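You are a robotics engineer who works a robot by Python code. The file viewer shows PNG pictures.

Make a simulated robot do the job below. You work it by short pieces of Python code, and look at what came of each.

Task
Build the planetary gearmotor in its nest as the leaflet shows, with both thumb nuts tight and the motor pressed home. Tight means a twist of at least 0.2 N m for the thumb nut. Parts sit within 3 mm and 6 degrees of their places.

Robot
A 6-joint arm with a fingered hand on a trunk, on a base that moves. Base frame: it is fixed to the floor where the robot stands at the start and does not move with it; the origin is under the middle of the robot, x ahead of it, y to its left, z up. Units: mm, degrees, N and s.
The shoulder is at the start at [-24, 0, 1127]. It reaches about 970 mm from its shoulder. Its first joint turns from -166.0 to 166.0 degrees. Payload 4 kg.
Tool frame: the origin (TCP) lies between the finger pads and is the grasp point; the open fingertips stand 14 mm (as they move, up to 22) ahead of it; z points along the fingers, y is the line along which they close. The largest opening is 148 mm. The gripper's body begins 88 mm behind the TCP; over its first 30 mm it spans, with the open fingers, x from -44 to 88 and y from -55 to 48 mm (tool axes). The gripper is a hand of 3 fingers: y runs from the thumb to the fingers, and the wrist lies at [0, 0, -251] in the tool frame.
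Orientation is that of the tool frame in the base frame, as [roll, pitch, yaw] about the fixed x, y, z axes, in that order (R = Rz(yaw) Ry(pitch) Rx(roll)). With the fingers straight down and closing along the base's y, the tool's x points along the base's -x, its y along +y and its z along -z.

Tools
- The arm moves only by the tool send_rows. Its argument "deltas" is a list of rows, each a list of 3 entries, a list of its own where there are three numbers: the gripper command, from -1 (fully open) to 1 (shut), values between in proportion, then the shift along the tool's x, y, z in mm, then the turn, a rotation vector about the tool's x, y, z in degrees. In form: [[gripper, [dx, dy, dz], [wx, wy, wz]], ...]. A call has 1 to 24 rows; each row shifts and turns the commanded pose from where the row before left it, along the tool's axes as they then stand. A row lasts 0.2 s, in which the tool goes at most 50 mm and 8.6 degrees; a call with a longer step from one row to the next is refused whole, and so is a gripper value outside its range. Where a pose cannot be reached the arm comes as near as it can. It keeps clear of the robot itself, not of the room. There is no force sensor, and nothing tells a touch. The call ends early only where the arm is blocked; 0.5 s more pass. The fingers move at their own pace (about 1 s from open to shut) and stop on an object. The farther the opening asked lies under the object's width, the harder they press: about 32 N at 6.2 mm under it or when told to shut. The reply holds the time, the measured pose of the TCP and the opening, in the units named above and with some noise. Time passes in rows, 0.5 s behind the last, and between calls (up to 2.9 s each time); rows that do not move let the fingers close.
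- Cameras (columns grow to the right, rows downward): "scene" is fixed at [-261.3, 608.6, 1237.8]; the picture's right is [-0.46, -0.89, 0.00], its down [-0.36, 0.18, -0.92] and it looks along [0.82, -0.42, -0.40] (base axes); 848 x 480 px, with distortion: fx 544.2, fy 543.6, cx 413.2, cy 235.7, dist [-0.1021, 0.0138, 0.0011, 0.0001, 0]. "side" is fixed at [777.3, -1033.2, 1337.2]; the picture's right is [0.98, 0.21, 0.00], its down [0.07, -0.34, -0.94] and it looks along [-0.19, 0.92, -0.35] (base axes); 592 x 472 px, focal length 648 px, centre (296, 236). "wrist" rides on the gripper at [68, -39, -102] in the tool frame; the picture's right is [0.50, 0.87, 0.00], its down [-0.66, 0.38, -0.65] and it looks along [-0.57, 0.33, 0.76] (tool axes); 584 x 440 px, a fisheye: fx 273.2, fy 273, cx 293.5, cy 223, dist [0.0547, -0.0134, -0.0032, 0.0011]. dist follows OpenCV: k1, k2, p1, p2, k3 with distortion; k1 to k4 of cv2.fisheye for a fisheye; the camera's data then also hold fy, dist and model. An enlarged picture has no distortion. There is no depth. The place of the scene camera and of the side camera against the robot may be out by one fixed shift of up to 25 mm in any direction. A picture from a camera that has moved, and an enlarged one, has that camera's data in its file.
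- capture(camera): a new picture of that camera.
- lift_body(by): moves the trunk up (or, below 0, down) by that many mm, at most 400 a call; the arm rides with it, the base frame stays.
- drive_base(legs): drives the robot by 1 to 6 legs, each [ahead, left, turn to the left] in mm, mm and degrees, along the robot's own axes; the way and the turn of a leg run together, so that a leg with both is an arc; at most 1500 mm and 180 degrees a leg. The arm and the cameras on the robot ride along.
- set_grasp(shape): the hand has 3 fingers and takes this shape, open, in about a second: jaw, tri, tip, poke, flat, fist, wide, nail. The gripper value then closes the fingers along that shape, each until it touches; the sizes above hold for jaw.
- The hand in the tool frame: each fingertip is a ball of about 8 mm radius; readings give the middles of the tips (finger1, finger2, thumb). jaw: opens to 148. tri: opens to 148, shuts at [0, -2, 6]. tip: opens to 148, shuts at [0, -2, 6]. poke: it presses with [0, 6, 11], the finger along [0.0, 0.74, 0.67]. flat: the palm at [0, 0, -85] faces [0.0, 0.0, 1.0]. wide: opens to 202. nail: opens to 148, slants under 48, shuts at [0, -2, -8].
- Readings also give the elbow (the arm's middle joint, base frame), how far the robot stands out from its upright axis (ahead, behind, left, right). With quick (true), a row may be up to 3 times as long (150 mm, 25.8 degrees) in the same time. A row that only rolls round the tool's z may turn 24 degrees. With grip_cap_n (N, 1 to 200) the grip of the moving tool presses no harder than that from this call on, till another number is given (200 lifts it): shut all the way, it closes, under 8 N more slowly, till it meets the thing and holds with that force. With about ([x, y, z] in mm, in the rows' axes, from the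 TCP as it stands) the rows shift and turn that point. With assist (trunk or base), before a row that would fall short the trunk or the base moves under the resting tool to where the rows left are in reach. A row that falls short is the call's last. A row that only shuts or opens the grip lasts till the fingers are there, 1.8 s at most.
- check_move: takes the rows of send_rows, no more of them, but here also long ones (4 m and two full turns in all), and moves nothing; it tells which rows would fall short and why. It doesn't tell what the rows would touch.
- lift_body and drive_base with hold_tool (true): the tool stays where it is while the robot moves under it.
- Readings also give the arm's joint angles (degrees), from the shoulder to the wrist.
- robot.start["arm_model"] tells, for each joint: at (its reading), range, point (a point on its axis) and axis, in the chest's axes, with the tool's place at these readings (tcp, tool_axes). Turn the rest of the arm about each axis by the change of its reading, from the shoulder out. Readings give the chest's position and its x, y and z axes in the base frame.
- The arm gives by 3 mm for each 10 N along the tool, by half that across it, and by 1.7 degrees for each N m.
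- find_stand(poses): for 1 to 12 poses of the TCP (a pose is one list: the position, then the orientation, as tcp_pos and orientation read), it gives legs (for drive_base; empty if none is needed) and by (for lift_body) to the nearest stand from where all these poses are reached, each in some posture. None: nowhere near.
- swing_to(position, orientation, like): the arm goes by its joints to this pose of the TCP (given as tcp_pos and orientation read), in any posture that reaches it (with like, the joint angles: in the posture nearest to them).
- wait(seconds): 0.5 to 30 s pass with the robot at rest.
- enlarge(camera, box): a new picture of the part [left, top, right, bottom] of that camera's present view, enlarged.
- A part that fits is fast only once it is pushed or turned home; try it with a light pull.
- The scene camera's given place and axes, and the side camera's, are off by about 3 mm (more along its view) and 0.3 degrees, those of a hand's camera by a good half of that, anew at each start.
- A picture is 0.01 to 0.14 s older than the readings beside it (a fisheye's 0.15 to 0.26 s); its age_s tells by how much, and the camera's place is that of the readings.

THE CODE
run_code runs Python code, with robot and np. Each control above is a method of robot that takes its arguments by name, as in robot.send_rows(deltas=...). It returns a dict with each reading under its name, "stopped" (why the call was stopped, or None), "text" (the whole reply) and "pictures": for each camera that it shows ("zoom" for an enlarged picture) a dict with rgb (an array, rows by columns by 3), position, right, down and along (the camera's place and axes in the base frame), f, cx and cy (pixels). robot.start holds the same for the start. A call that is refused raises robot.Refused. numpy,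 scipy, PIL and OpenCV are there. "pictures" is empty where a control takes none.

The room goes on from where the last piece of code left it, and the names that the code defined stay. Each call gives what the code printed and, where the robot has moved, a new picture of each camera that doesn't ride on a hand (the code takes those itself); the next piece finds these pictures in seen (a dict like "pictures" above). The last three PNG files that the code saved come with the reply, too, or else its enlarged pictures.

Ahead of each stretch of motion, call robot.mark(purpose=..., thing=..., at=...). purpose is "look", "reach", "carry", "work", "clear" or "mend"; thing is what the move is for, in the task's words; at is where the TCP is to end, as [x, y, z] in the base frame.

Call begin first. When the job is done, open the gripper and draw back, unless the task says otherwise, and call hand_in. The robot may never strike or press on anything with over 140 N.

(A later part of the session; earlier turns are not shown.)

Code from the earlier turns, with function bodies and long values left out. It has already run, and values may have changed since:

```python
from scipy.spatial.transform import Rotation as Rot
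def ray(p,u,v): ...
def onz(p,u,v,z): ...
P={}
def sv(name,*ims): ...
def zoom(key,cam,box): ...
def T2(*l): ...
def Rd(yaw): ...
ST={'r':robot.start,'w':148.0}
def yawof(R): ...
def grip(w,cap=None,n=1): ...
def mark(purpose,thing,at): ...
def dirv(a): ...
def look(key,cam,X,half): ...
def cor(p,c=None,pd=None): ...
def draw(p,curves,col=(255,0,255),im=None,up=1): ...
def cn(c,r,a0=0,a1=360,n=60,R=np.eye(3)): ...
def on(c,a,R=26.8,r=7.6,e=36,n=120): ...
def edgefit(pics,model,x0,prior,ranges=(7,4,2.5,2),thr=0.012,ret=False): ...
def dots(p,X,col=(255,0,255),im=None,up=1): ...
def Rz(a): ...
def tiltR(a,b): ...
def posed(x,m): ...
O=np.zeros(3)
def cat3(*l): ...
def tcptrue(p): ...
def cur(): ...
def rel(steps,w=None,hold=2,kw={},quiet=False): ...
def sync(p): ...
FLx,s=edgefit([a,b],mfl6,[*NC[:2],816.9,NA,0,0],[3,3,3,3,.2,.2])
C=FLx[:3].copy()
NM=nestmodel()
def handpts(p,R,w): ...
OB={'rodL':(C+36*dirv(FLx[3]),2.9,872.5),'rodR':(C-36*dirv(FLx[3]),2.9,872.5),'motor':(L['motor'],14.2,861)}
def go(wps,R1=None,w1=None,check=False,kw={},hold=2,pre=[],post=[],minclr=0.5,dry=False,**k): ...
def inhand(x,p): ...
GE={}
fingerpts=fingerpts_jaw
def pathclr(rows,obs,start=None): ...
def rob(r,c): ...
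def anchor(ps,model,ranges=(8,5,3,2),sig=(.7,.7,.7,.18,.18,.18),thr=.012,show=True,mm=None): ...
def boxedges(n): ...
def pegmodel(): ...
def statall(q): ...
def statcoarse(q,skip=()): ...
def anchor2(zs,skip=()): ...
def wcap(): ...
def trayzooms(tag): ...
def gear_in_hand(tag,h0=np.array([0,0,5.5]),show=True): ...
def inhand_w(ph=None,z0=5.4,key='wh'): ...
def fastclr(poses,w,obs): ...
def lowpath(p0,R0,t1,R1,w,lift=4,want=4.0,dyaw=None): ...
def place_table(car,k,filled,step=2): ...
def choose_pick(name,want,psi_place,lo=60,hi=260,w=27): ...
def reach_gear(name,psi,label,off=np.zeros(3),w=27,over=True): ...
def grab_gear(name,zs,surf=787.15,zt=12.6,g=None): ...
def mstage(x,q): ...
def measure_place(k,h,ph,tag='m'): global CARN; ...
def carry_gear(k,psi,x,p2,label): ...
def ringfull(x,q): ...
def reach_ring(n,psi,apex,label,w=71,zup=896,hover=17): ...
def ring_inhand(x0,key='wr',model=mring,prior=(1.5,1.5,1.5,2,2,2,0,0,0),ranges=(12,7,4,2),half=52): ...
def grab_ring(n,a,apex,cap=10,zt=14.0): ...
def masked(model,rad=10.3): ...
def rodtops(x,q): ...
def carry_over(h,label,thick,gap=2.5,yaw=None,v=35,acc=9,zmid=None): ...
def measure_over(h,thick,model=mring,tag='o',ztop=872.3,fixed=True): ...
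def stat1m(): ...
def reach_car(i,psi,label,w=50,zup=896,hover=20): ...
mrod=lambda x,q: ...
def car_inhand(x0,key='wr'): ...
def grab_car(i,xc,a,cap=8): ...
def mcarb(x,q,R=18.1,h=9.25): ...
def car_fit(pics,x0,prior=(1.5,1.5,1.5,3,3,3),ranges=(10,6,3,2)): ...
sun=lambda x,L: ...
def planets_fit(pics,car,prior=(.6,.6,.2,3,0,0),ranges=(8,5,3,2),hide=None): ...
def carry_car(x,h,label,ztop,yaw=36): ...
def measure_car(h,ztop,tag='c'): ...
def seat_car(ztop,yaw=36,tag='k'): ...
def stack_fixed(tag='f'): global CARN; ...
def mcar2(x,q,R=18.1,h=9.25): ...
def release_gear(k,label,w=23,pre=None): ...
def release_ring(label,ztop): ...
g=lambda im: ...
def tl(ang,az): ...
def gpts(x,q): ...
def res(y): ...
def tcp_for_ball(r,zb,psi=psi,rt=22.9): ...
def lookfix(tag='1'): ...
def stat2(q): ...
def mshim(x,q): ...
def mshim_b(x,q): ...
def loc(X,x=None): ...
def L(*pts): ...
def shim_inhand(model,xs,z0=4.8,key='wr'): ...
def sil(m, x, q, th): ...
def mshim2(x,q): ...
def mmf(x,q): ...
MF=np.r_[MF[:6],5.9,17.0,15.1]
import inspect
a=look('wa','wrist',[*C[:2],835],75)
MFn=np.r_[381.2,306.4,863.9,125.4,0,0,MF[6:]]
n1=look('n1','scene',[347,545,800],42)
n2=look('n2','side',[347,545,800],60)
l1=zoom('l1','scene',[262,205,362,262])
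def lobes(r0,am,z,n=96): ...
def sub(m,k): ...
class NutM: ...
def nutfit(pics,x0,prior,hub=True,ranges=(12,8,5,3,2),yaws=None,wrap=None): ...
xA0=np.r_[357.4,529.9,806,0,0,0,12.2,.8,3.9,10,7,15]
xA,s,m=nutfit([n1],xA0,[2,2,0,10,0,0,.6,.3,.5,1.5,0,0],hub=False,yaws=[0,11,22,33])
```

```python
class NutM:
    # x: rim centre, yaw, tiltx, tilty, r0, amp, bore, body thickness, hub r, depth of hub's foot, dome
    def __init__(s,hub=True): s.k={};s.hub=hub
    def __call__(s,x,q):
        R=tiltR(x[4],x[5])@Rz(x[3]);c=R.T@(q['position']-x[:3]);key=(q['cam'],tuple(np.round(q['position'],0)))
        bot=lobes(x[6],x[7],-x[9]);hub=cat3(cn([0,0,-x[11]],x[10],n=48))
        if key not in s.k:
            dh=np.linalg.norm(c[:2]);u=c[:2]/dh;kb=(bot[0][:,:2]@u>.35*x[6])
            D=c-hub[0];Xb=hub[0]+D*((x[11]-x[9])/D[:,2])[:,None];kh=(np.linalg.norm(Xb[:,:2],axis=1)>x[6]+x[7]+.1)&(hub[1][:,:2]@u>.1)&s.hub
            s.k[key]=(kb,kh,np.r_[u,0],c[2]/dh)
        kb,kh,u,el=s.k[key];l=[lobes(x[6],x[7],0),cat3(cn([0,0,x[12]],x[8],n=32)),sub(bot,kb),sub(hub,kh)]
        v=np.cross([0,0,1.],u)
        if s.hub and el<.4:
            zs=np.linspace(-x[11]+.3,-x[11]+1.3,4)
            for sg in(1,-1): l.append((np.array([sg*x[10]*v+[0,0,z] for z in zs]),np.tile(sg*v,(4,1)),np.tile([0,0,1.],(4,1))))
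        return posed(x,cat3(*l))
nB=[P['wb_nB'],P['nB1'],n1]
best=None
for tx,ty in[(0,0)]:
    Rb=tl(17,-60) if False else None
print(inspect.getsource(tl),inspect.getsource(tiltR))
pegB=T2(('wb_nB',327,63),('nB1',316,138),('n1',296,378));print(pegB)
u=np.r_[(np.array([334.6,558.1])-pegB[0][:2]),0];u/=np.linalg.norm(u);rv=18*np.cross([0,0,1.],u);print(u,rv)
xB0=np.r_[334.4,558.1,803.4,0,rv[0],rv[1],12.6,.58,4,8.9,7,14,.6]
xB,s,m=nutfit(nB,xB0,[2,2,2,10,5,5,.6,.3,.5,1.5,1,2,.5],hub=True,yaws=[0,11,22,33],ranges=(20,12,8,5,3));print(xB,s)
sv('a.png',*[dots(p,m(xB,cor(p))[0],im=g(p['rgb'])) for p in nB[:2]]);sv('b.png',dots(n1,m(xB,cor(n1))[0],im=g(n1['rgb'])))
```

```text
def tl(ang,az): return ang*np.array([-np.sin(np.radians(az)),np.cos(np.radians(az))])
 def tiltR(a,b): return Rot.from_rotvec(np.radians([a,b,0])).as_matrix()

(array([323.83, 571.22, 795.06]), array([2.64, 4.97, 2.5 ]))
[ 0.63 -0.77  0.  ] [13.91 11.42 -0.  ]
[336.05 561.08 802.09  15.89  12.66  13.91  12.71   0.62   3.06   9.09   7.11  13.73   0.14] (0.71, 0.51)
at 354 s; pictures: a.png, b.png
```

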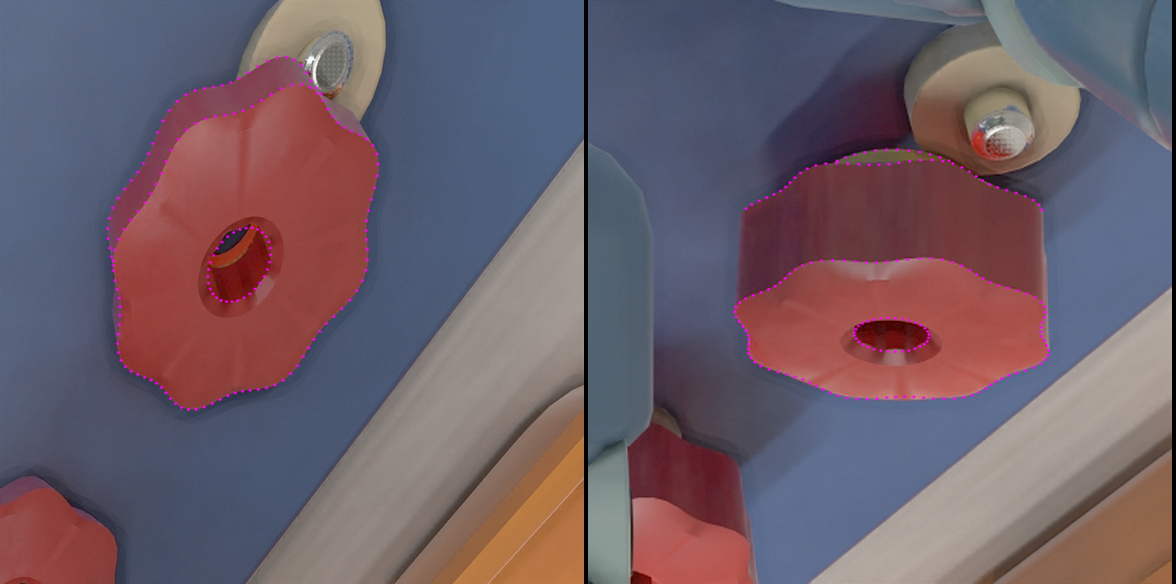

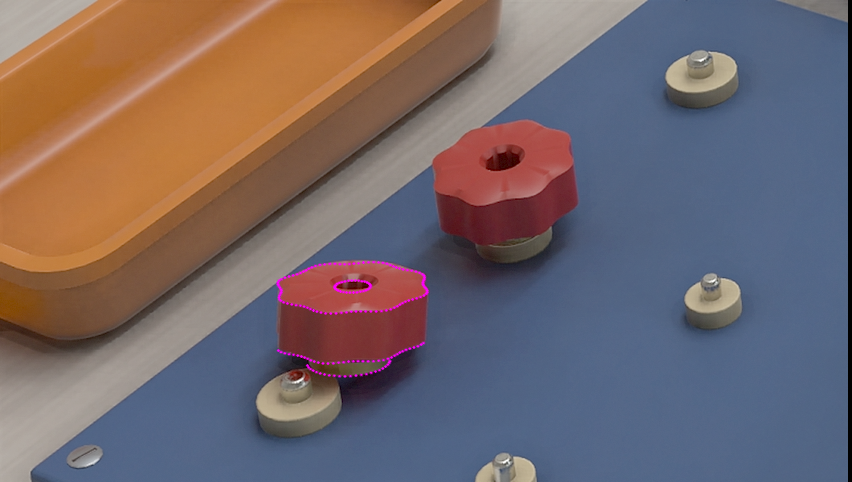

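```python
ND=np.array([12.7,.6,3.06,9.05,7.1,13.85,.1])
xA,s,m=nutfit([n1],np.r_[357.4,529.7,805.05,13.9,0,0,ND],[2,2,0,10,0,0]+[0]*7,hub=False);print(xA,s)
OB['flange']=(OB['flange'][0],26.5,864);OB['boss']=(MFn[:3].copy(),17.1,870)
sync(a);p,R=cur();t1=np.r_[xA[:2],826];mark('reach','first thumb nut',np.r_[xA[:2],807.7])
u=t1-p;u[2]=0;u/=np.linalg.norm(u)
go([p+[0,0,36],np.r_[(p+75*u)[:2],p[2]+36],np.r_[(t1-15*u)[:2],850],t1],Rd(212),38,rad=[14,50,16],v=40,acc=12,rs=(24,14),ws=(24,30),check=True,minclr=1)
zs=trayzooms('A');anchor2(zs,skip=tuple(GE.keys()));ST['true']=tcptrue(zs[0])
aw=look('wn','wrist',xA[:3],24);n1=look('n1','scene',xA[:3],42);n2=look('n2','side',xA[:3],52)
x,s,m=nutfit([aw],xA,[2,2,0,10,0,0]+[0]*7,hub=False,ranges=(20,12,8,5,3),wrap=masked);print(x[:6],s)
sv('a.png',dots(aw,m(x,cor(aw))[0],im=g(aw['rgb'])),dots(zs[0],statcoarse(cor(zs[0]),tuple(GE.keys()))[0],im=g(zs[0]['rgb'])));sv('b.png',g(n1['rgb']),g(n2['rgb']))
```

```text
[357.36 529.66 805.05  13.9    0.     0.    12.7    0.6    3.06   9.05   7.1   13.85   0.1 ] (0.97, 0.24)
clearance {'flange': 1.3}
17 rows; t 357.4 cmd [357.36 529.65 826.  ] 212.0 read-cmd [-1.06  0.45 -0.6 ] [-0.04  0.45 -0.3 ] w 36.9 tips [[22.7, 13.2, 6.0], [-23.8, 13.2, 6.1], [0.4, -27.3, 6.0]] q7 -49.0
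Traceback (most recent call last):
  File "code81", line 6, in anchor2
    anchor(zs,lambda q:statcoarse(q,skip),ranges=(12,9,6,4),show=False)
    ~~~~~~^^^^^^^^^^^^^^^^^^^^^^^^^^^^^^^^^^^^^^^^^^^^^^^^^^^^^^^^^^^^^
  File "code80", line 18, in anchor
    e=least_squares(lambda y:np.r_[(y-e0)/sig,rob(res(y),max(.8,rg/3))/2.0],e,max_nfev=15).x
      ~~~~~~~~~~~~~^^^^^^^^^^^^^^^^^^^^^^^^^^^^^^^^^^^^^^^^^^^^^^^^^^^^^^^^^^^^^^^^^^^^^^^
  File "code80", line 18, in <lambda>
    e=least_squares(lambda y:np.r_[(y-e0)/sig,rob(res(y),max(.8,rg/3))/2.0],e,max_nfev=15).x
                                                  ~~~^^^
  File "code80", line 17, in res
    def res(y): return np.concatenate([((proj(cor(p,None,{key:y}),X)-E)*nn).sum(1)*wt for p,(X,E,nn,wt) in zip(ps,data) if len(X)])
                       ~~~~~~~~~~~~~~^^^^^^^^^^^^^^^^^^^^^^^^^^^^^^^^^^^^^^^^^^^^^^^^^^^^^^^^^^^^^^^^^^^^^^^^^^^^^^^^^^^^^^^^^^^^^^
ValueError: need at least one array to concatenate
at 357 s; pictures: scene, side, 1281_zoom.png, 1282_zoom.png
```

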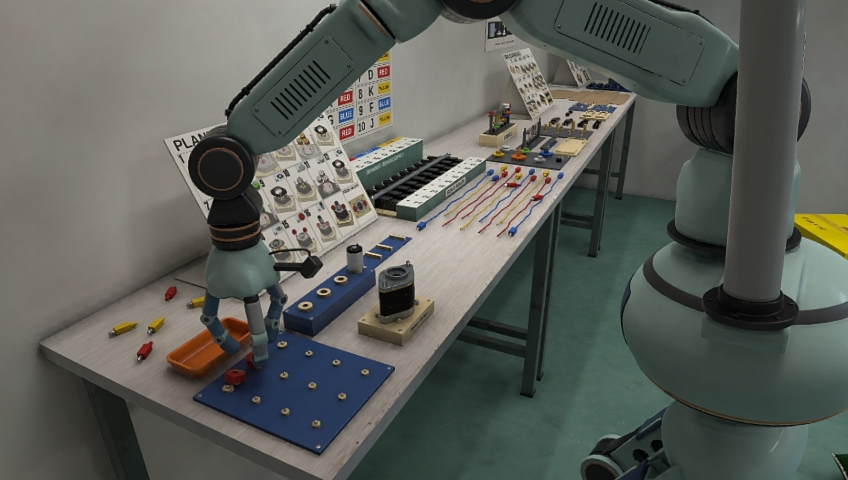

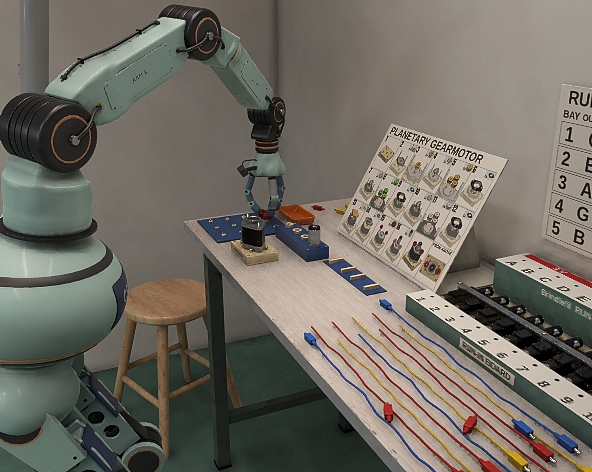

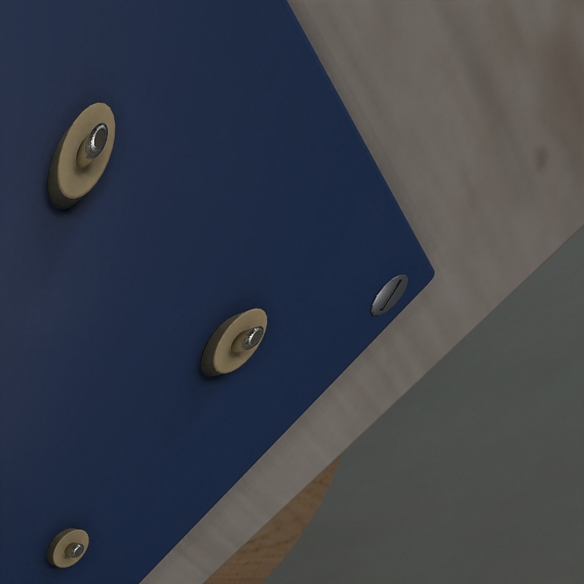

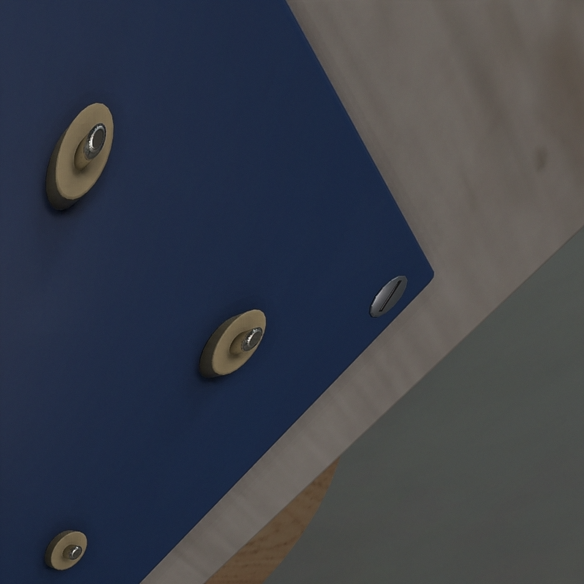

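```python
wcap();zs=trayzooms('A');SK=tuple(GE.keys());anchor2(zs,skip=SK);ST['true']=tcptrue(zs[0])
aw=look('wn','wrist',xA[:3],24);n1=look('n1','scene',xA[:3],42);n2=look('n2','side',xA[:3],52)
x,s,m=nutfit([aw],xA,[2,2,0,10,0,0]+[0]*7,hub=False,ranges=(20,12,8,5,3),wrap=masked);print(x[:6],s)
sv('a.png',dots(aw,m(x,cor(aw))[0],im=g(aw['rgb'])),dots(zs[0],statcoarse(cor(zs[0]),SK)[0],im=g(zs[0]['rgb'])));sv('b.png',g(n1['rgb']),g(n2['rgb']))
```

```text
anchor: n 10 in 1.0 true-cmd [ 0.24  0.44 -0.1 ] [-0.05  0.26 -0.17]
[357.61 529.71 805.05  13.73   0.     0.  ] (0.86, 0.4)
at 357 s; pictures: a.png, b.png
```

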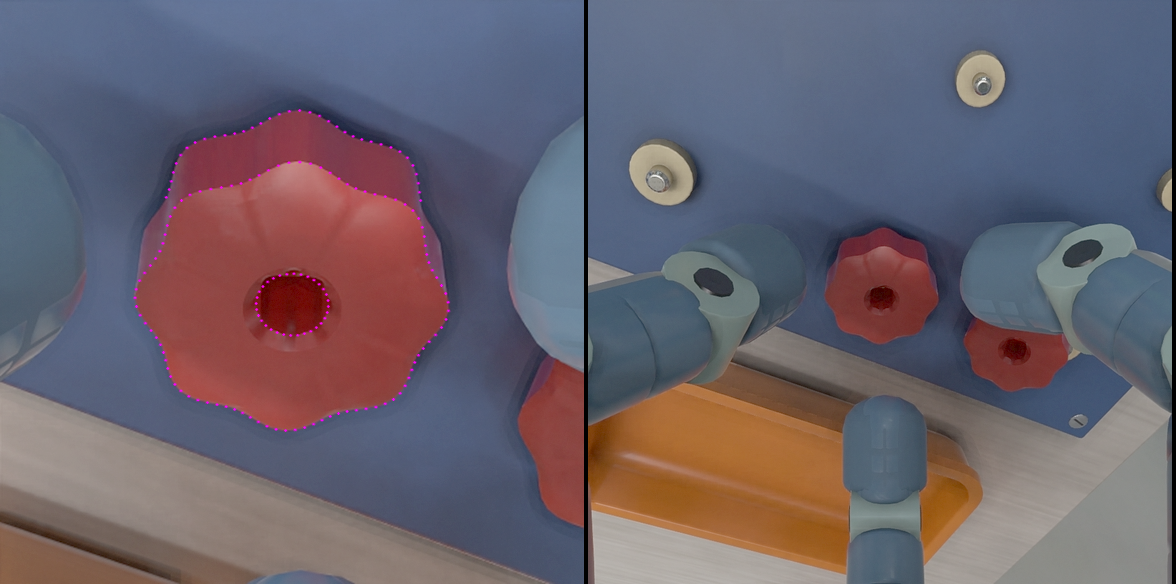

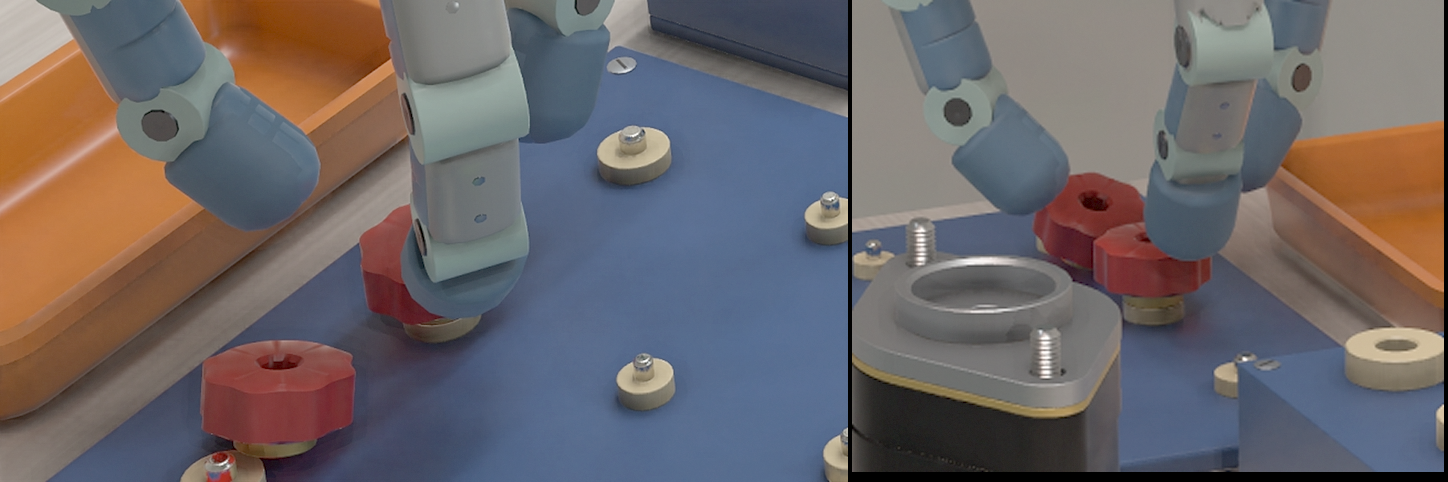

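```python
def plane(p,a,b):
    q=cor(p);A=onz(q,*a,800) if False else None
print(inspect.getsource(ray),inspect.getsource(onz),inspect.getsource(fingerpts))
n3=look('n3','scene',[370,570,800],70)
sv('a.png',g(zs[0]['rgb']),g(n3['rgb']))
```

```text
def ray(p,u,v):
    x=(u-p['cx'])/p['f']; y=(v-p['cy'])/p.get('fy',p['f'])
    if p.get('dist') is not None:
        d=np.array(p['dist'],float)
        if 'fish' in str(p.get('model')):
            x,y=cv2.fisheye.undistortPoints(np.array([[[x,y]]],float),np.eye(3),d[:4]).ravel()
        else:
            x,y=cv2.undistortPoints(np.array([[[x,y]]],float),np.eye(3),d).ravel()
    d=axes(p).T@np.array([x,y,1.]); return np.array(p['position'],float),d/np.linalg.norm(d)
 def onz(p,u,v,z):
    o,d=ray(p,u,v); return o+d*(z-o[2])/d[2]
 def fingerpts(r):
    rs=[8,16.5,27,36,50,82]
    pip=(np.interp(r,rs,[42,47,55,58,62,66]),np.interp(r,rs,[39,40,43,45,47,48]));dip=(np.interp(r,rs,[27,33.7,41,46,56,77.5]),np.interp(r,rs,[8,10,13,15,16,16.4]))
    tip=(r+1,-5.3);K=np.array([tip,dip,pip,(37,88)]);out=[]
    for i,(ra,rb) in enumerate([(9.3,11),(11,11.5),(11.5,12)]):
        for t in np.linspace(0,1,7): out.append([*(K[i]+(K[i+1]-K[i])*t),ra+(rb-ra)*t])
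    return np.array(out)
at 357 s; pictures: a.png
```

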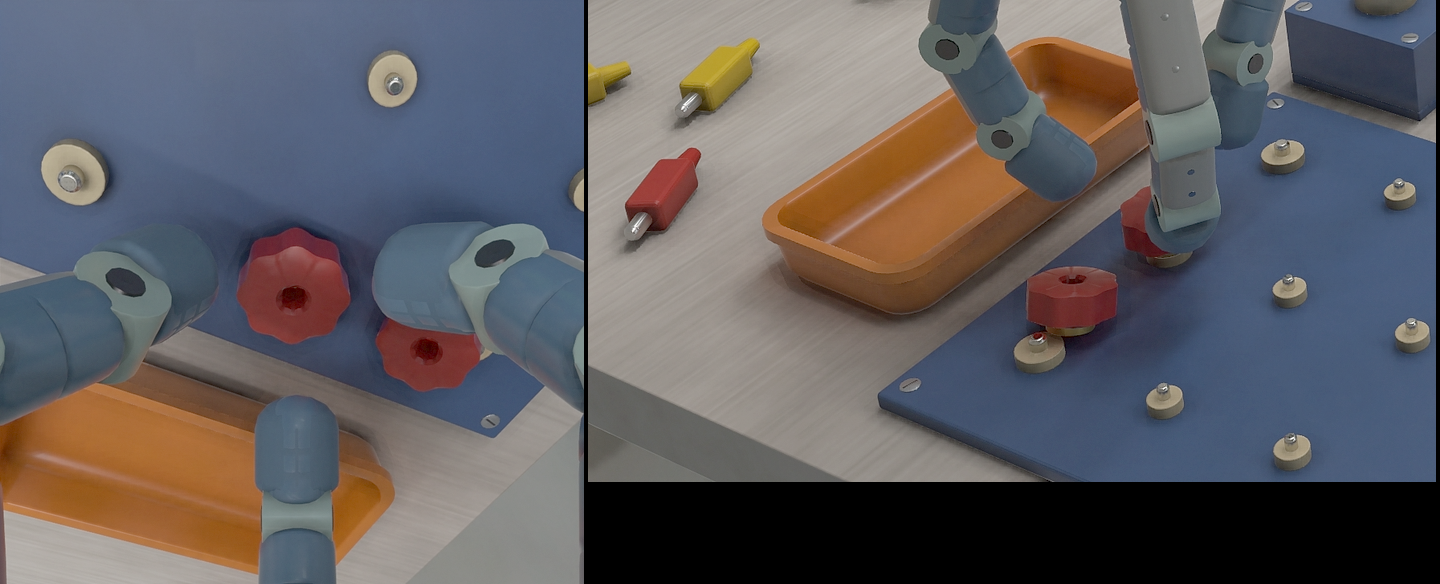

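```python
def pl(p,a,b):
    q=cor(p);o,d1=ray(q,*a);_,d2=ray(q,*b);n=np.cross(d1,d2);return o,n/np.linalg.norm(n)
o2,n2_=pl(n3,(910-588,269),(1135-588,118))
rim=[]
for uv in[(110,383),(240,418),(350,449)]:
    o,d=ray(cor(zs[0]),*uv);rim.append(o+d*((o2-o)@n2_)/(d@n2_))
print(np.round(rim,1))
ra,rb=rim[0],rim[2];uu=(rb-ra)/np.linalg.norm(rb-ra);RIM=np.array([ra+uu*s for s in np.arange(-50,np.linalg.norm(rb-ra)+6,1.)])
def rimclr(p,R,w):
    X,rad=handpts(p,R,w);return (np.linalg.norm(X[:,None]-RIM[None],axis=2).min(1)-rad).min()
print('A',[rimclr(np.r_[xA[:2],807.7],Rd(212),w).round(1) for w in(38,34,24)])
RB=tiltR(xB[4],xB[5])
for ps in(158,168,178,188):
  print('B',ps,[(rimclr(xB[:3]+RB@[0,0,3.2],RB@Rd(ps),w).round(1),(lambda X,r:(X[:,2]-r).min().round(1))(*handpts(xB[:3]+RB@[0,0,3.2],RB@Rd(ps),w))) for w in(38,34,24)])
```

```text
[[418.6 534.6 796.2]
 [385.5 551.7 811.2]
 [361.4 566.2 821.2]]
A [np.float64(-8.0), np.float64(-8.5), np.float64(-9.6)]
B 158 [(np.float64(-3.4), np.float64(785.2)), (np.float64(-4.1), np.float64(785.7)), (np.float64(-5.4), np.float64(786.7))]
B 168 [(np.float64(2.0), np.float64(786.4)), (np.float64(1.1), np.float64(786.7)), (np.float64(-1.1), np.float64(787.5))]
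B 178 [(np.float64(5.9), np.float64(785.2)), (np.float64(5.1), np.float64(785.6)), (np.float64(2.8), np.float64(786.6))]
B 188 [(np.float64(8.8), np.float64(784.1)), (np.float64(7.9), np.float64(784.6)), (np.float64(5.8), np.float64(785.8))]
at 357 s; pictures: none, as the robot has not moved
```

```python
n4=look('n4','side',[400,580,800],70)
for z in(797,799,801,803,805,807):
    W=np.array([onz(cor(zs[0]),*uv,z) for uv in[(110,383),(240,418),(350,449),(392,490),(375,522)]])
    S=np.array([onz(cor(n3),*uv,z) for uv in[(910-588,269),(1135-588,118),(868-588,271),(780-588,237)]])
    print(z,W[:,:2].round(1).tolist(),S[:,:2].round(1).tolist())
z=801
Sx=np.array([onz(cor(n3),*uv,z) for uv in[(1135-588,118),(910-588,269),(868-588,271),(780-588,237),(765-588,215),(1025-588,42),(1060-588,38),(1130-588,60)]])
ims=[]
for z,c in((798,(255,0,0)),(802,(0,255,0)),(806,(0,0,255))):
    Sx=np.array([onz(cor(n3),*uv,z) for uv in[(1135-588,118),(910-588,269),(868-588,271),(780-588,237),(765-588,215),(1025-588,42),(1060-588,38),(1130-588,60)]])
    ims=[draw(p,[Sx],c,im=(ims[i] if ims else g(p['rgb']))) for i,p in enumerate((zs[0],n4))]
sv('a.png',*ims)
```

```text
797 [[418.0, 534.1], [393.5, 562.7], [370.8, 589.9], [367.0, 614.0], [378.8, 627.0]] [[372.1, 603.0], [423.1, 525.9], [376.9, 614.5], [407.2, 636.9]]
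799 [[416.5, 533.0], [392.3, 561.2], [370.1, 588.0], [366.3, 611.7], [377.9, 624.4]] [[369.2, 603.1], [420.0, 526.3], [373.9, 614.5], [404.2, 636.8]]
801 [[415.0, 531.9], [391.2, 559.6], [369.3, 586.0], [365.6, 609.4], [377.0, 621.9]] [[366.3, 603.1], [416.8, 526.7], [371.0, 614.4], [401.1, 636.7]]
803 [[413.5, 530.8], [390.1, 558.1], [368.5, 584.0], [364.9, 607.0], [376.1, 619.4]] [[363.3, 603.1], [413.7, 527.1], [368.1, 614.4], [398.0, 636.6]]
805 [[412.0, 529.7], [389.0, 556.5], [367.7, 582.1], [364.2, 604.7], [375.2, 616.8]] [[360.4, 603.2], [410.5, 527.5], [365.1, 614.4], [394.9, 636.4]]
807 [[410.5, 528.6], [387.8, 555.0], [367.0, 580.1], [363.4, 602.4], [374.3, 614.3]] [[357.5, 603.2], [407.4, 527.8], [362.2, 614.4], [391.8, 636.3]]
at 357 s; pictures: a.png
```

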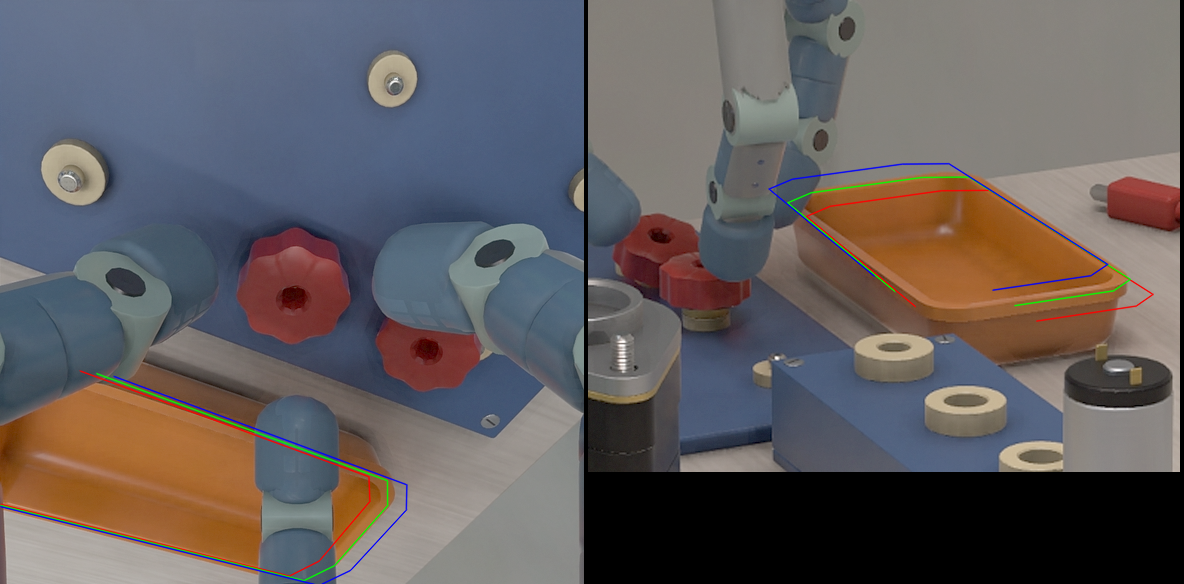

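```python
ra,rb=np.array([413.9,531.1,802.5]),np.array([368.7,584.5,802.5]);uu=(rb-ra)/np.linalg.norm(rb-ra);RIM=np.array([ra+uu*s for s in np.arange(-50,np.linalg.norm(rb-ra)+15,1.)])
cA=[rimclr(np.r_[xA[:2],807.7],Rd(212),w).round(1) for w in(37,34,24)];print('A',cA)
for ps in(158,168,178):
  print('B',ps,[(rimclr(xB[:3]+RB@[0,0,3.2],RB@Rd(ps),w).round(1)) for w in(38,34,24)])
assert min(cA)>2
sync(zs[0]);xA=x.copy();p,R=cur();d=np.r_[xA[:2],807.5]-p;print(d)
rel([tuple(d*k) for k in(.25,.37,.26,.12)],hold=1)
grip(0,cap=8);ST['held']=25;OB.pop('nutA')
def nut_inhand(z0=2.7,yaw=None,key='wr'):
    wcap();t,R=cur();a=look(key,'wrist',t+R@[0,0,z0+3],27);ST['true']=t,R=tcptrue(a)
    x0=np.r_[t+R@[0,0,z0],0,0,0,ND];x0[4:6]=np.degrees(Rot.from_matrix(R@Rd(yawof(R)).T).as_rotvec())[:2]
    x,s,m=nutfit([a],x0,[1.5,1.5,1.5,10,3,3]+[0]*7,hub=False,ranges=(16,10,6,4,3),yaws=[0,11,22,33] if yaw is None else [yaw],wrap=lambda m:masked(m,rad=9.6));h=inhand(x,a)
    print('in hand',h[0],'tilt',x[4:6],'yaw',x[3],s);return a,x,h,m
a,x,h,m=nut_inhand(yaw=xA[3]);n2=look('n2','side',xA[:3],52)
sv('a.png',dots(a,m(x,cor(a))[0],im=g(a['rgb'])),g(n2['rgb']))
```

```text
A [np.float64(5.8), np.float64(6.4), np.float64(8.2)]
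B 158 [np.float64(-2.6), np.float64(-2.0), np.float64(0.1)]
B 168 [np.float64(-3.5), np.float64(-2.7), np.float64(-1.2)]
B 178 [np.float64(-3.5), np.float64(-2.5), np.float64(-0.8)]
[ -0.    -0.38 -18.4 ]
t 358.7 cmd [357.61 529.71 807.5 ] 211.8 read-cmd [-0.81 -0.61 -0.7 ] [-0.11 -0.   -0.13] w 37.2 tips [[22.7, 13.2, 6.0], [-23.8, 13.2, 6.1], [0.4, -27.3, 6.0]] q7 -48.9
t 359.8 cmd [357.61 529.71 807.5 ] 211.8 read-cmd [-0.91 -0.71 -0.7 ] [-0.11 -0.   -0.13] w 20.2 tips [[16.6, 9.7, 5.5], [-16.7, 10.1, 5.5], [-0.1, -18.1, 6.2]] q7 -48.9
in hand [0.41 1.46 3.73] tilt [-0.28 -0.31] yaw 15.142102153010523 (0.86, 0.23)
at 360 s; pictures: scene, side, a.png
```

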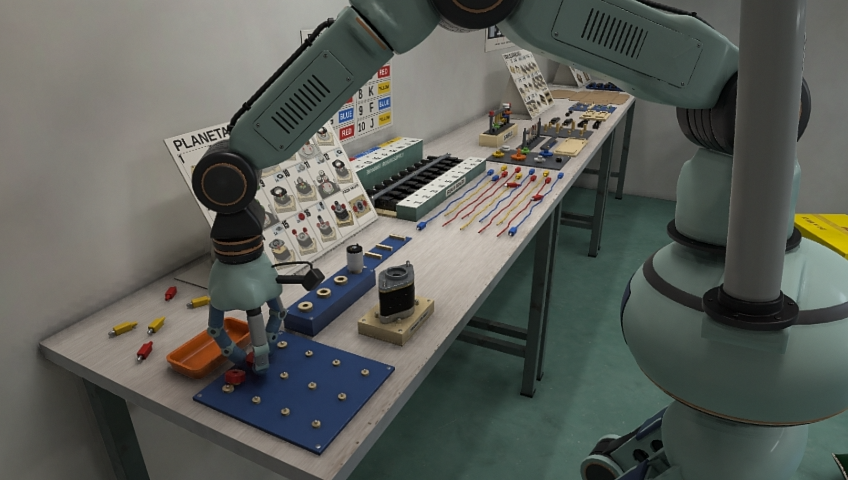

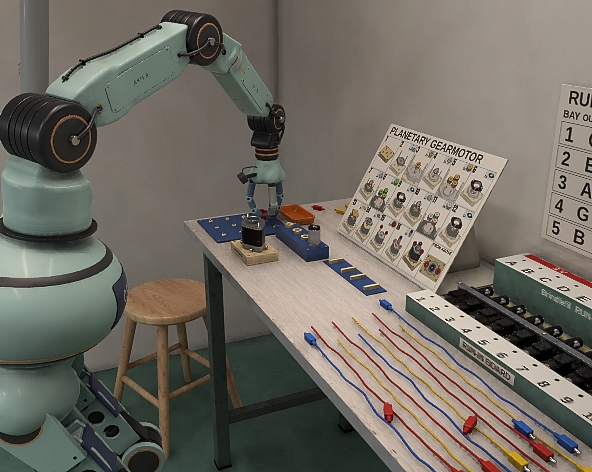

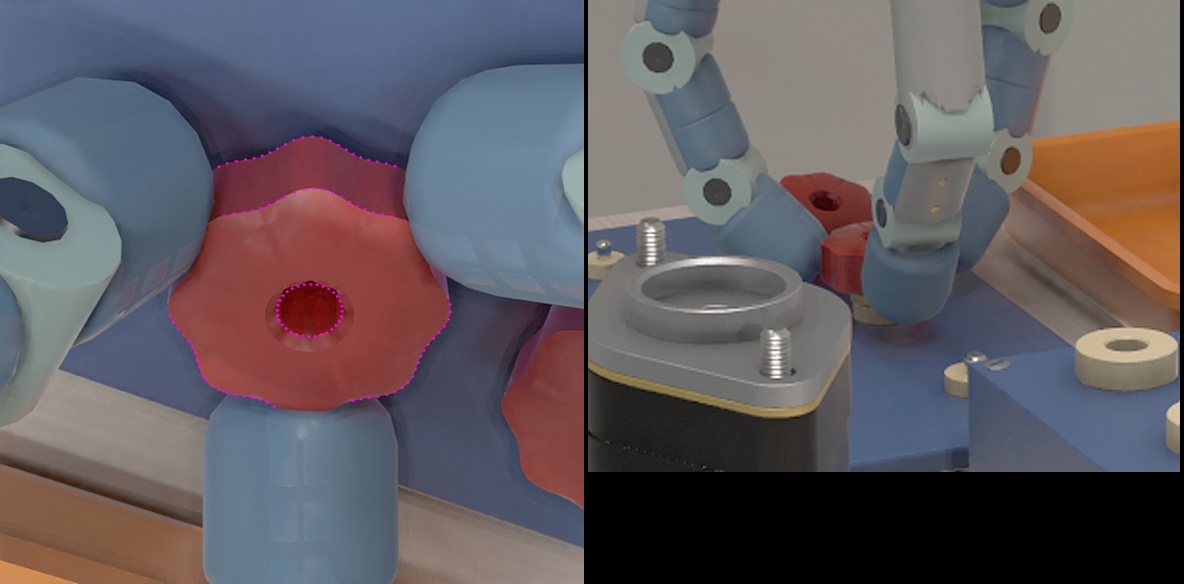

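```python
RODS={'R':np.r_[(FLx[:3]-36*dirv(FLx[3]))[:2],872.3],'L':np.r_[(FLx[:3]+36*dirv(FLx[3]))[:2],872.3]}
def nut_carry(h,rod,label,psi=246,gap=4,first=None):
    p,R=cur();yaw=yawof(Rd(psi)@h[1]) if False else None
    Rp=Rd(psi)@h[1];yw=np.degrees(np.arctan2(Rp[1,0],Rp[0,0]));R1=Rd(psi);t1=RODS[rod]+[0,0,gap+ND[5]]-R1@h[0];mark('carry',label,t1)
    u=p-t1;u[2]=0;L=np.linalg.norm(u);u/=L;z=t1[2]+10
    go([p+(first if first is not None else [0,0,45]),np.r_[(t1+125*u)[:2],z+2],np.r_[t1[:2],z],t1],R1,rad=[30,50,8],v=34,acc=8,rs=(25,40),minclr=1,check=True,vslow=((7,3),(0,50)))
nut_carry(h,'R','first thumb nut')
def nut_over(rod,z0=3.3,yaw=None,pr=True):
    wcap();a=look('wa','wrist',[*C[:2],835],80);anchor(a,statN,ranges=(10,6,3,2))
    aw,x,h,m=nut_inhand(z0,yaw)
    c0=x[:3]-[0,0,10];b=look('sb','scene',c0,30);c_=look('db','side',c0,34)
    xf,s,mf=nutfit([b,c_],x,[1,1,1,2,1.5,1.5]+[0]*7,hub=True,ranges=(7,5,3,2),wrap=lambda m:masked(m,rad=9.8));print('fixed',xf[:6],s,'wrist',x[:6])
    for nm,xx in(('w',x),('f',xf)): print(nm,'foot-rod',(xx[:3]-tiltR(xx[4],xx[5])[:,2]*ND[5]-RODS[rod]).round(2))
    rl=[np.array([RODS[rod]+[0,0,dz] for dz in(-8.4,0)])]
    sv('a.png',draw(b,rl,(0,255,0),im=dots(b,mf(xf,cor(b))[0],im=g(b['rgb'])))[:,130:720],draw(c_,rl,(0,255,0),im=dots(c_,mf(xf,cor(c_))[0],im=g(c_['rgb']))))
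    sv('b.png',dots(a,statN(cor(a))[0],im=g(a['rgb'])),draw(aw,rl,(0,255,0),im=dots(aw,m(x,cor(aw))[0],im=g(aw['rgb']))))
    return x,xf,h
def statN(q): return cat3(NM,posed(MFn,cat3(on(O,0,26.7,7.7),cn([0,0,5.7],17,n=40))))
x,xf,h=nut_over('R')
```

```text
clearance {}
17 rows; t 363.3 cmd [403.36 277.21 893.88] 246.0 read-cmd [-1.66 -0.61  0.72] [-0.18  0.08  0.1 ] w 20.1 tips [[16.5, 9.4, 4.8], [-16.7, 10.1, 5.5], [0.3, -17.5, 6.1]] q7 -99.0
anchor: n 207 in 0.72 true-cmd [-0.38 -0.22  1.66] [-0.03 -0.    0.07]
in hand [0.23 1.71 2.86] tilt [-0.36  0.21] yaw 4.752100651850757 (0.84, 0.26)
fixed [401.64 277.5  892.14   4.03   0.11   0.28] (0.61, 0.7) wrist [401.34 277.47 892.68   4.75  -0.36   0.21]
w foot-rod [-0.57 -0.04  6.53]
f foot-rod [-0.28  0.1   5.99]
at 363 s; pictures: scene, side, a.png, b.png
```

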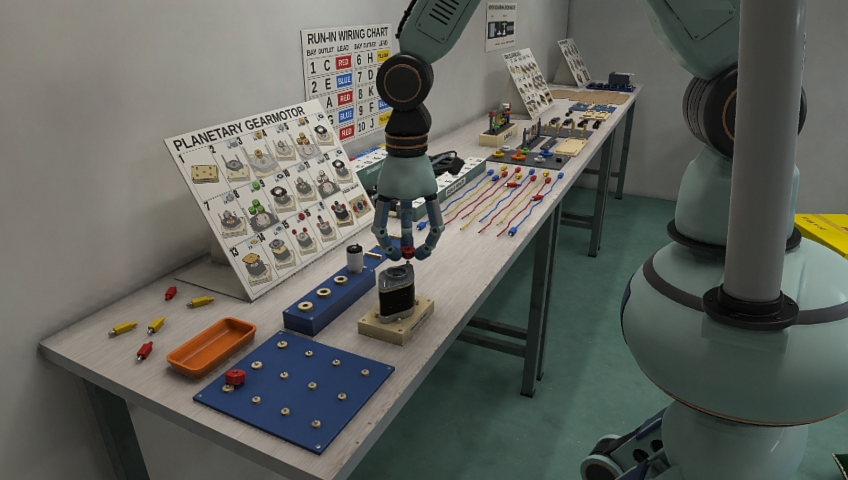

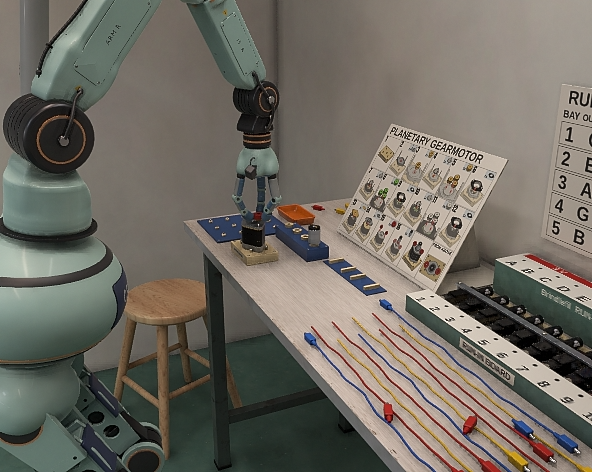

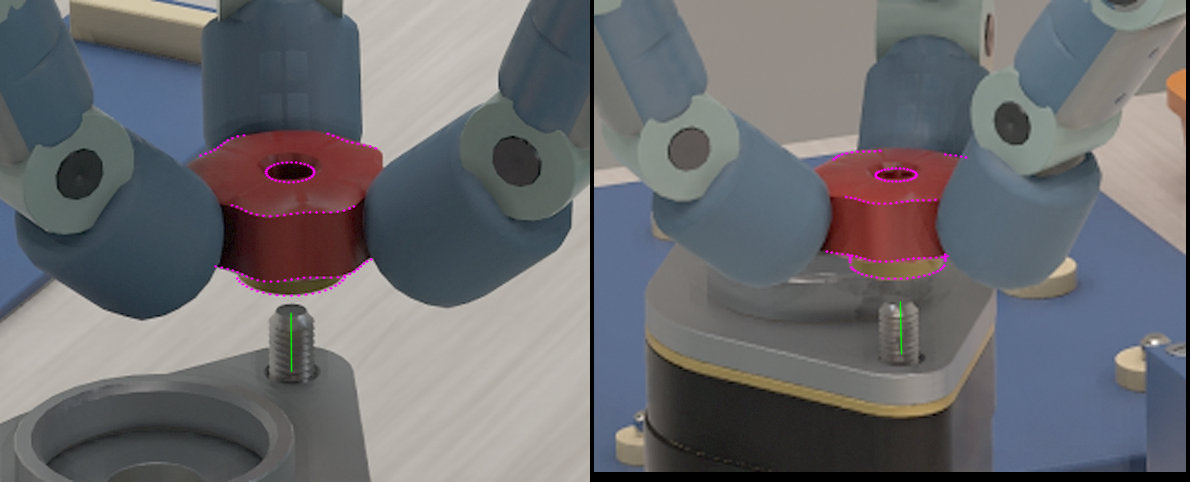

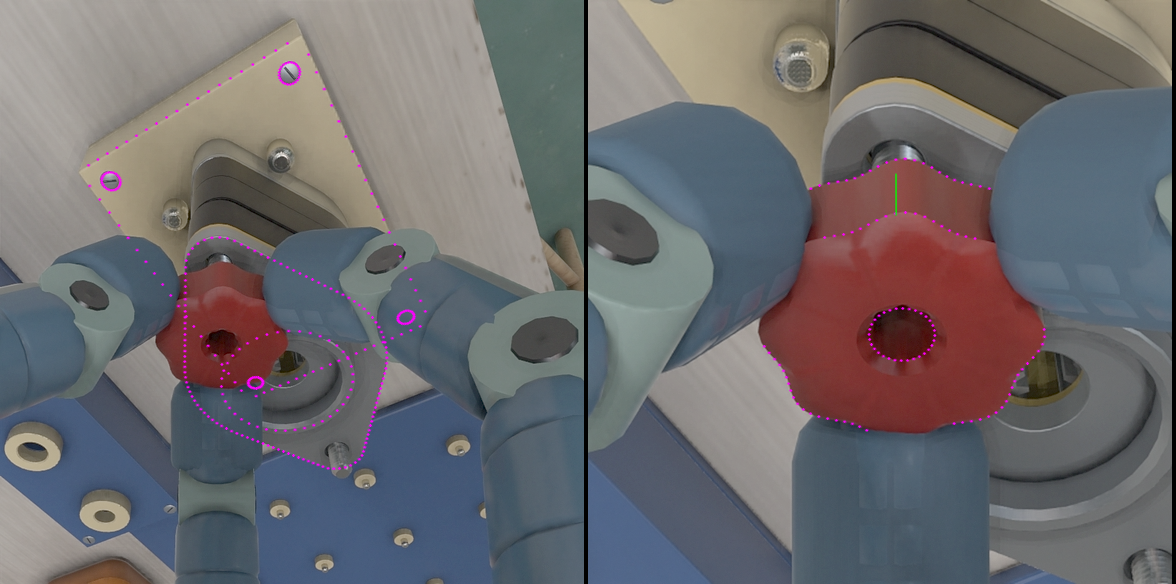

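```python
rel([(.1,0,-2),(0,0,-2),(0,0,-1.5),(0,0,-1),(0,0,-.8),(0,0,-.7)],hold=2)
x,xf,h=nut_over('R',z0=2.8,yaw=x[3])
```

```text
t 365.0 cmd [403.46 277.21 885.88] 246.0 read-cmd [-0.16  0.79 -0.78] [-0.22 -0.01  0.1 ] w 20.1 tips [[17.2, 10.0, 6.2], [-16.7, 10.1, 5.5], [0.3, -17.5, 6.1]] q7 -98.9
anchor: n 215 in 0.74 true-cmd [0.32 0.08 0.83] [-0.   -0.04  0.04]
in hand [0.31 1.78 2.71] tilt [-0.26 -0.  ] yaw 4.332218782075883 (0.82, 0.25)
fixed [402.46 277.86 883.49   3.87   0.21   0.11] (0.65, 0.61) wrist [402.04 277.72 883.99   4.33  -0.26  -0.  ]
w foot-rod [ 0.18  0.23 -2.16]
f foot-rod [ 0.58  0.49 -2.66]
at 365 s; pictures: scene, side, a.png, b.png
```

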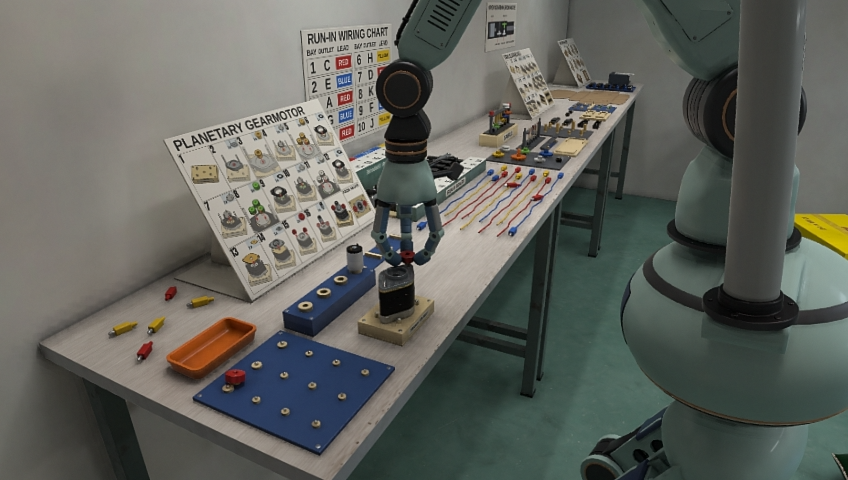

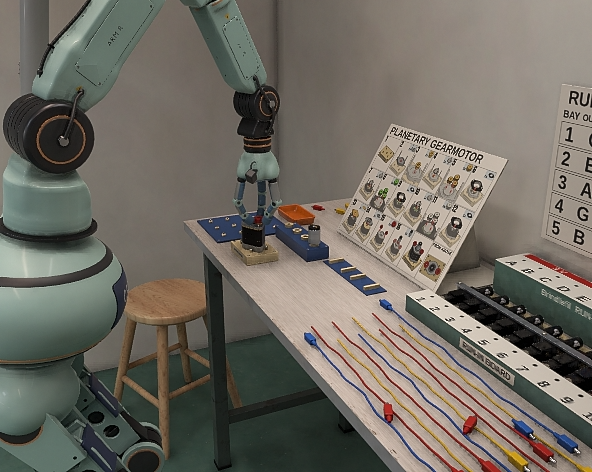

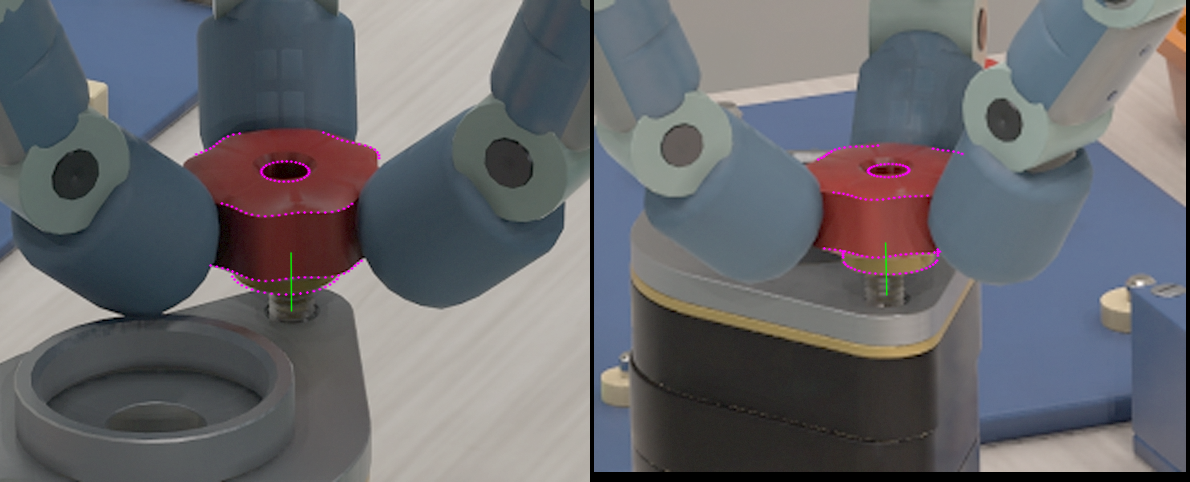

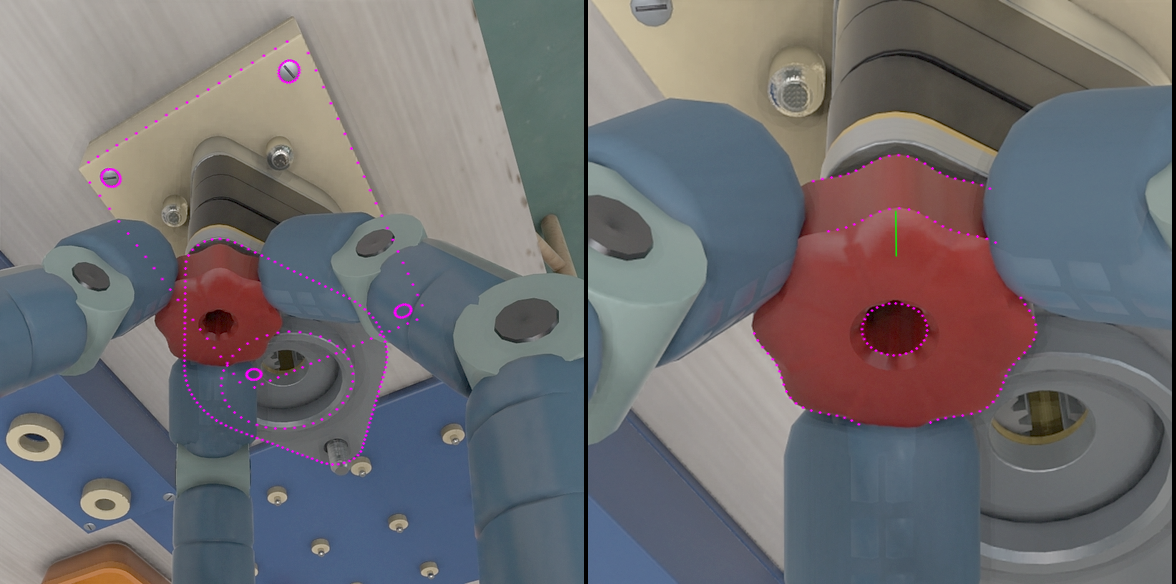

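```python
rel([(-.35,-.3,-.5),(0,0,-.5),(0,0,-.5)],hold=2)
x,xf,h=nut_over('R',z0=2.7,yaw=x[3])
print(robot.start['arm_model'] if 0 else [ (j['range']) for j in robot.start['arm_model']['joints']] if 'joints' in robot.start['arm_model'] else robot.start['arm_model'])
print(ST['r']['text'])
```

```text
t 366.1 cmd [403.11 276.91 884.38] 246.0 read-cmd [-0.61  0.29  0.12] [-0.22 -0.01  0.1 ] w 20.0 tips [[17.2, 10.0, 6.2], [-16.7, 10.1, 5.5], [0.3, -17.5, 6.1]] q7 -98.9
anchor: n 198 in 0.73 true-cmd [0.58 0.17 1.29] [ 0.04 -0.05  0.04]
in hand [0.32 1.74 2.78] tilt [-0.15 -0.21] yaw 4.241417280435098 (0.84, 0.25)
fixed [402.44 277.79 882.4    3.6    0.41  -0.19] (0.65, 0.55) wrist [401.98 277.5  882.88   4.24  -0.15  -0.21]
w foot-rod [ 0.18  0.03 -3.27]
f foot-rod [ 0.63  0.47 -3.75]
{'at': [10.14, 7.23, 0.0, 111.93, 1.64, 53.43, -101.04], 'range': [[-164.0, 164.0], [-84.0, 118.0], [0.0, 0.0], [2.0, 147.0], [-164.0, 164.0], [-115.0, 115.0], [-172.0, 172.0]], 'point': [[30.0, 0.0, -167.5], [30.0, 0.0, 0.0], [43.9, -2.5, 111.4], [113.5, -14.9, 366.6], [226.8, -35.2, 345.9], [428.8, -71.3, 231.4], [438.0, -71.3, 162.0]], 'axis': [[0.0, 0.0, -1.0], [0.176, 0.9844, 0.0], [0.0, 0.0, 0.0], [0.176, 0.9844, 0.0], [0.8596, -0.1537, -0.4873], [0.1897, 0.9815, 0.0251], [0.1311, 0.0, -0.9914]], 'slides': [False, False, False, False, False, False, False], 'tcp': [461.7, -71.3, -17.1], 'tool_axes': [[-0.9914, -0.0001, -0.1311], [-0.0001, 1.0, 0.0], [0.1311, 0.0, -0.9914]]}
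time: 366.1
tcp_pos: [402.5, 277.2, 884.5]
orientation: [-179.9, -0.2, -113.9]
width: 20.0
shape: jaw
fingertips: [[17.2, 10.0, 6.2], [-16.7, 10.1, 5.5], [0.3, -17.5, 6.1]]
joint angles: [-26.2, 26.0, 0.0, 118.8, -7.1, 28.7, -98.9]
elbow: [293.9, 114.2, 1419.2]
joints allow a turn about the tool's z of: [270.0, -70.0]
trunk travel left (down, up): [-276.0, 41.0]
robot x, y, heading: [149.1, -47.4, 25.1]
stands out: [425.0, 277.0, 334.0, 260.0]
chest position: [104.2, -70.2, 1129.9]
chest axes: [[0.8981, 0.4199, -0.1309], [-0.4236, 0.9059, 0.0], [0.1186, 0.0554, 0.9914]]
at 366 s; pictures: scene, side, a.png, b.png
```

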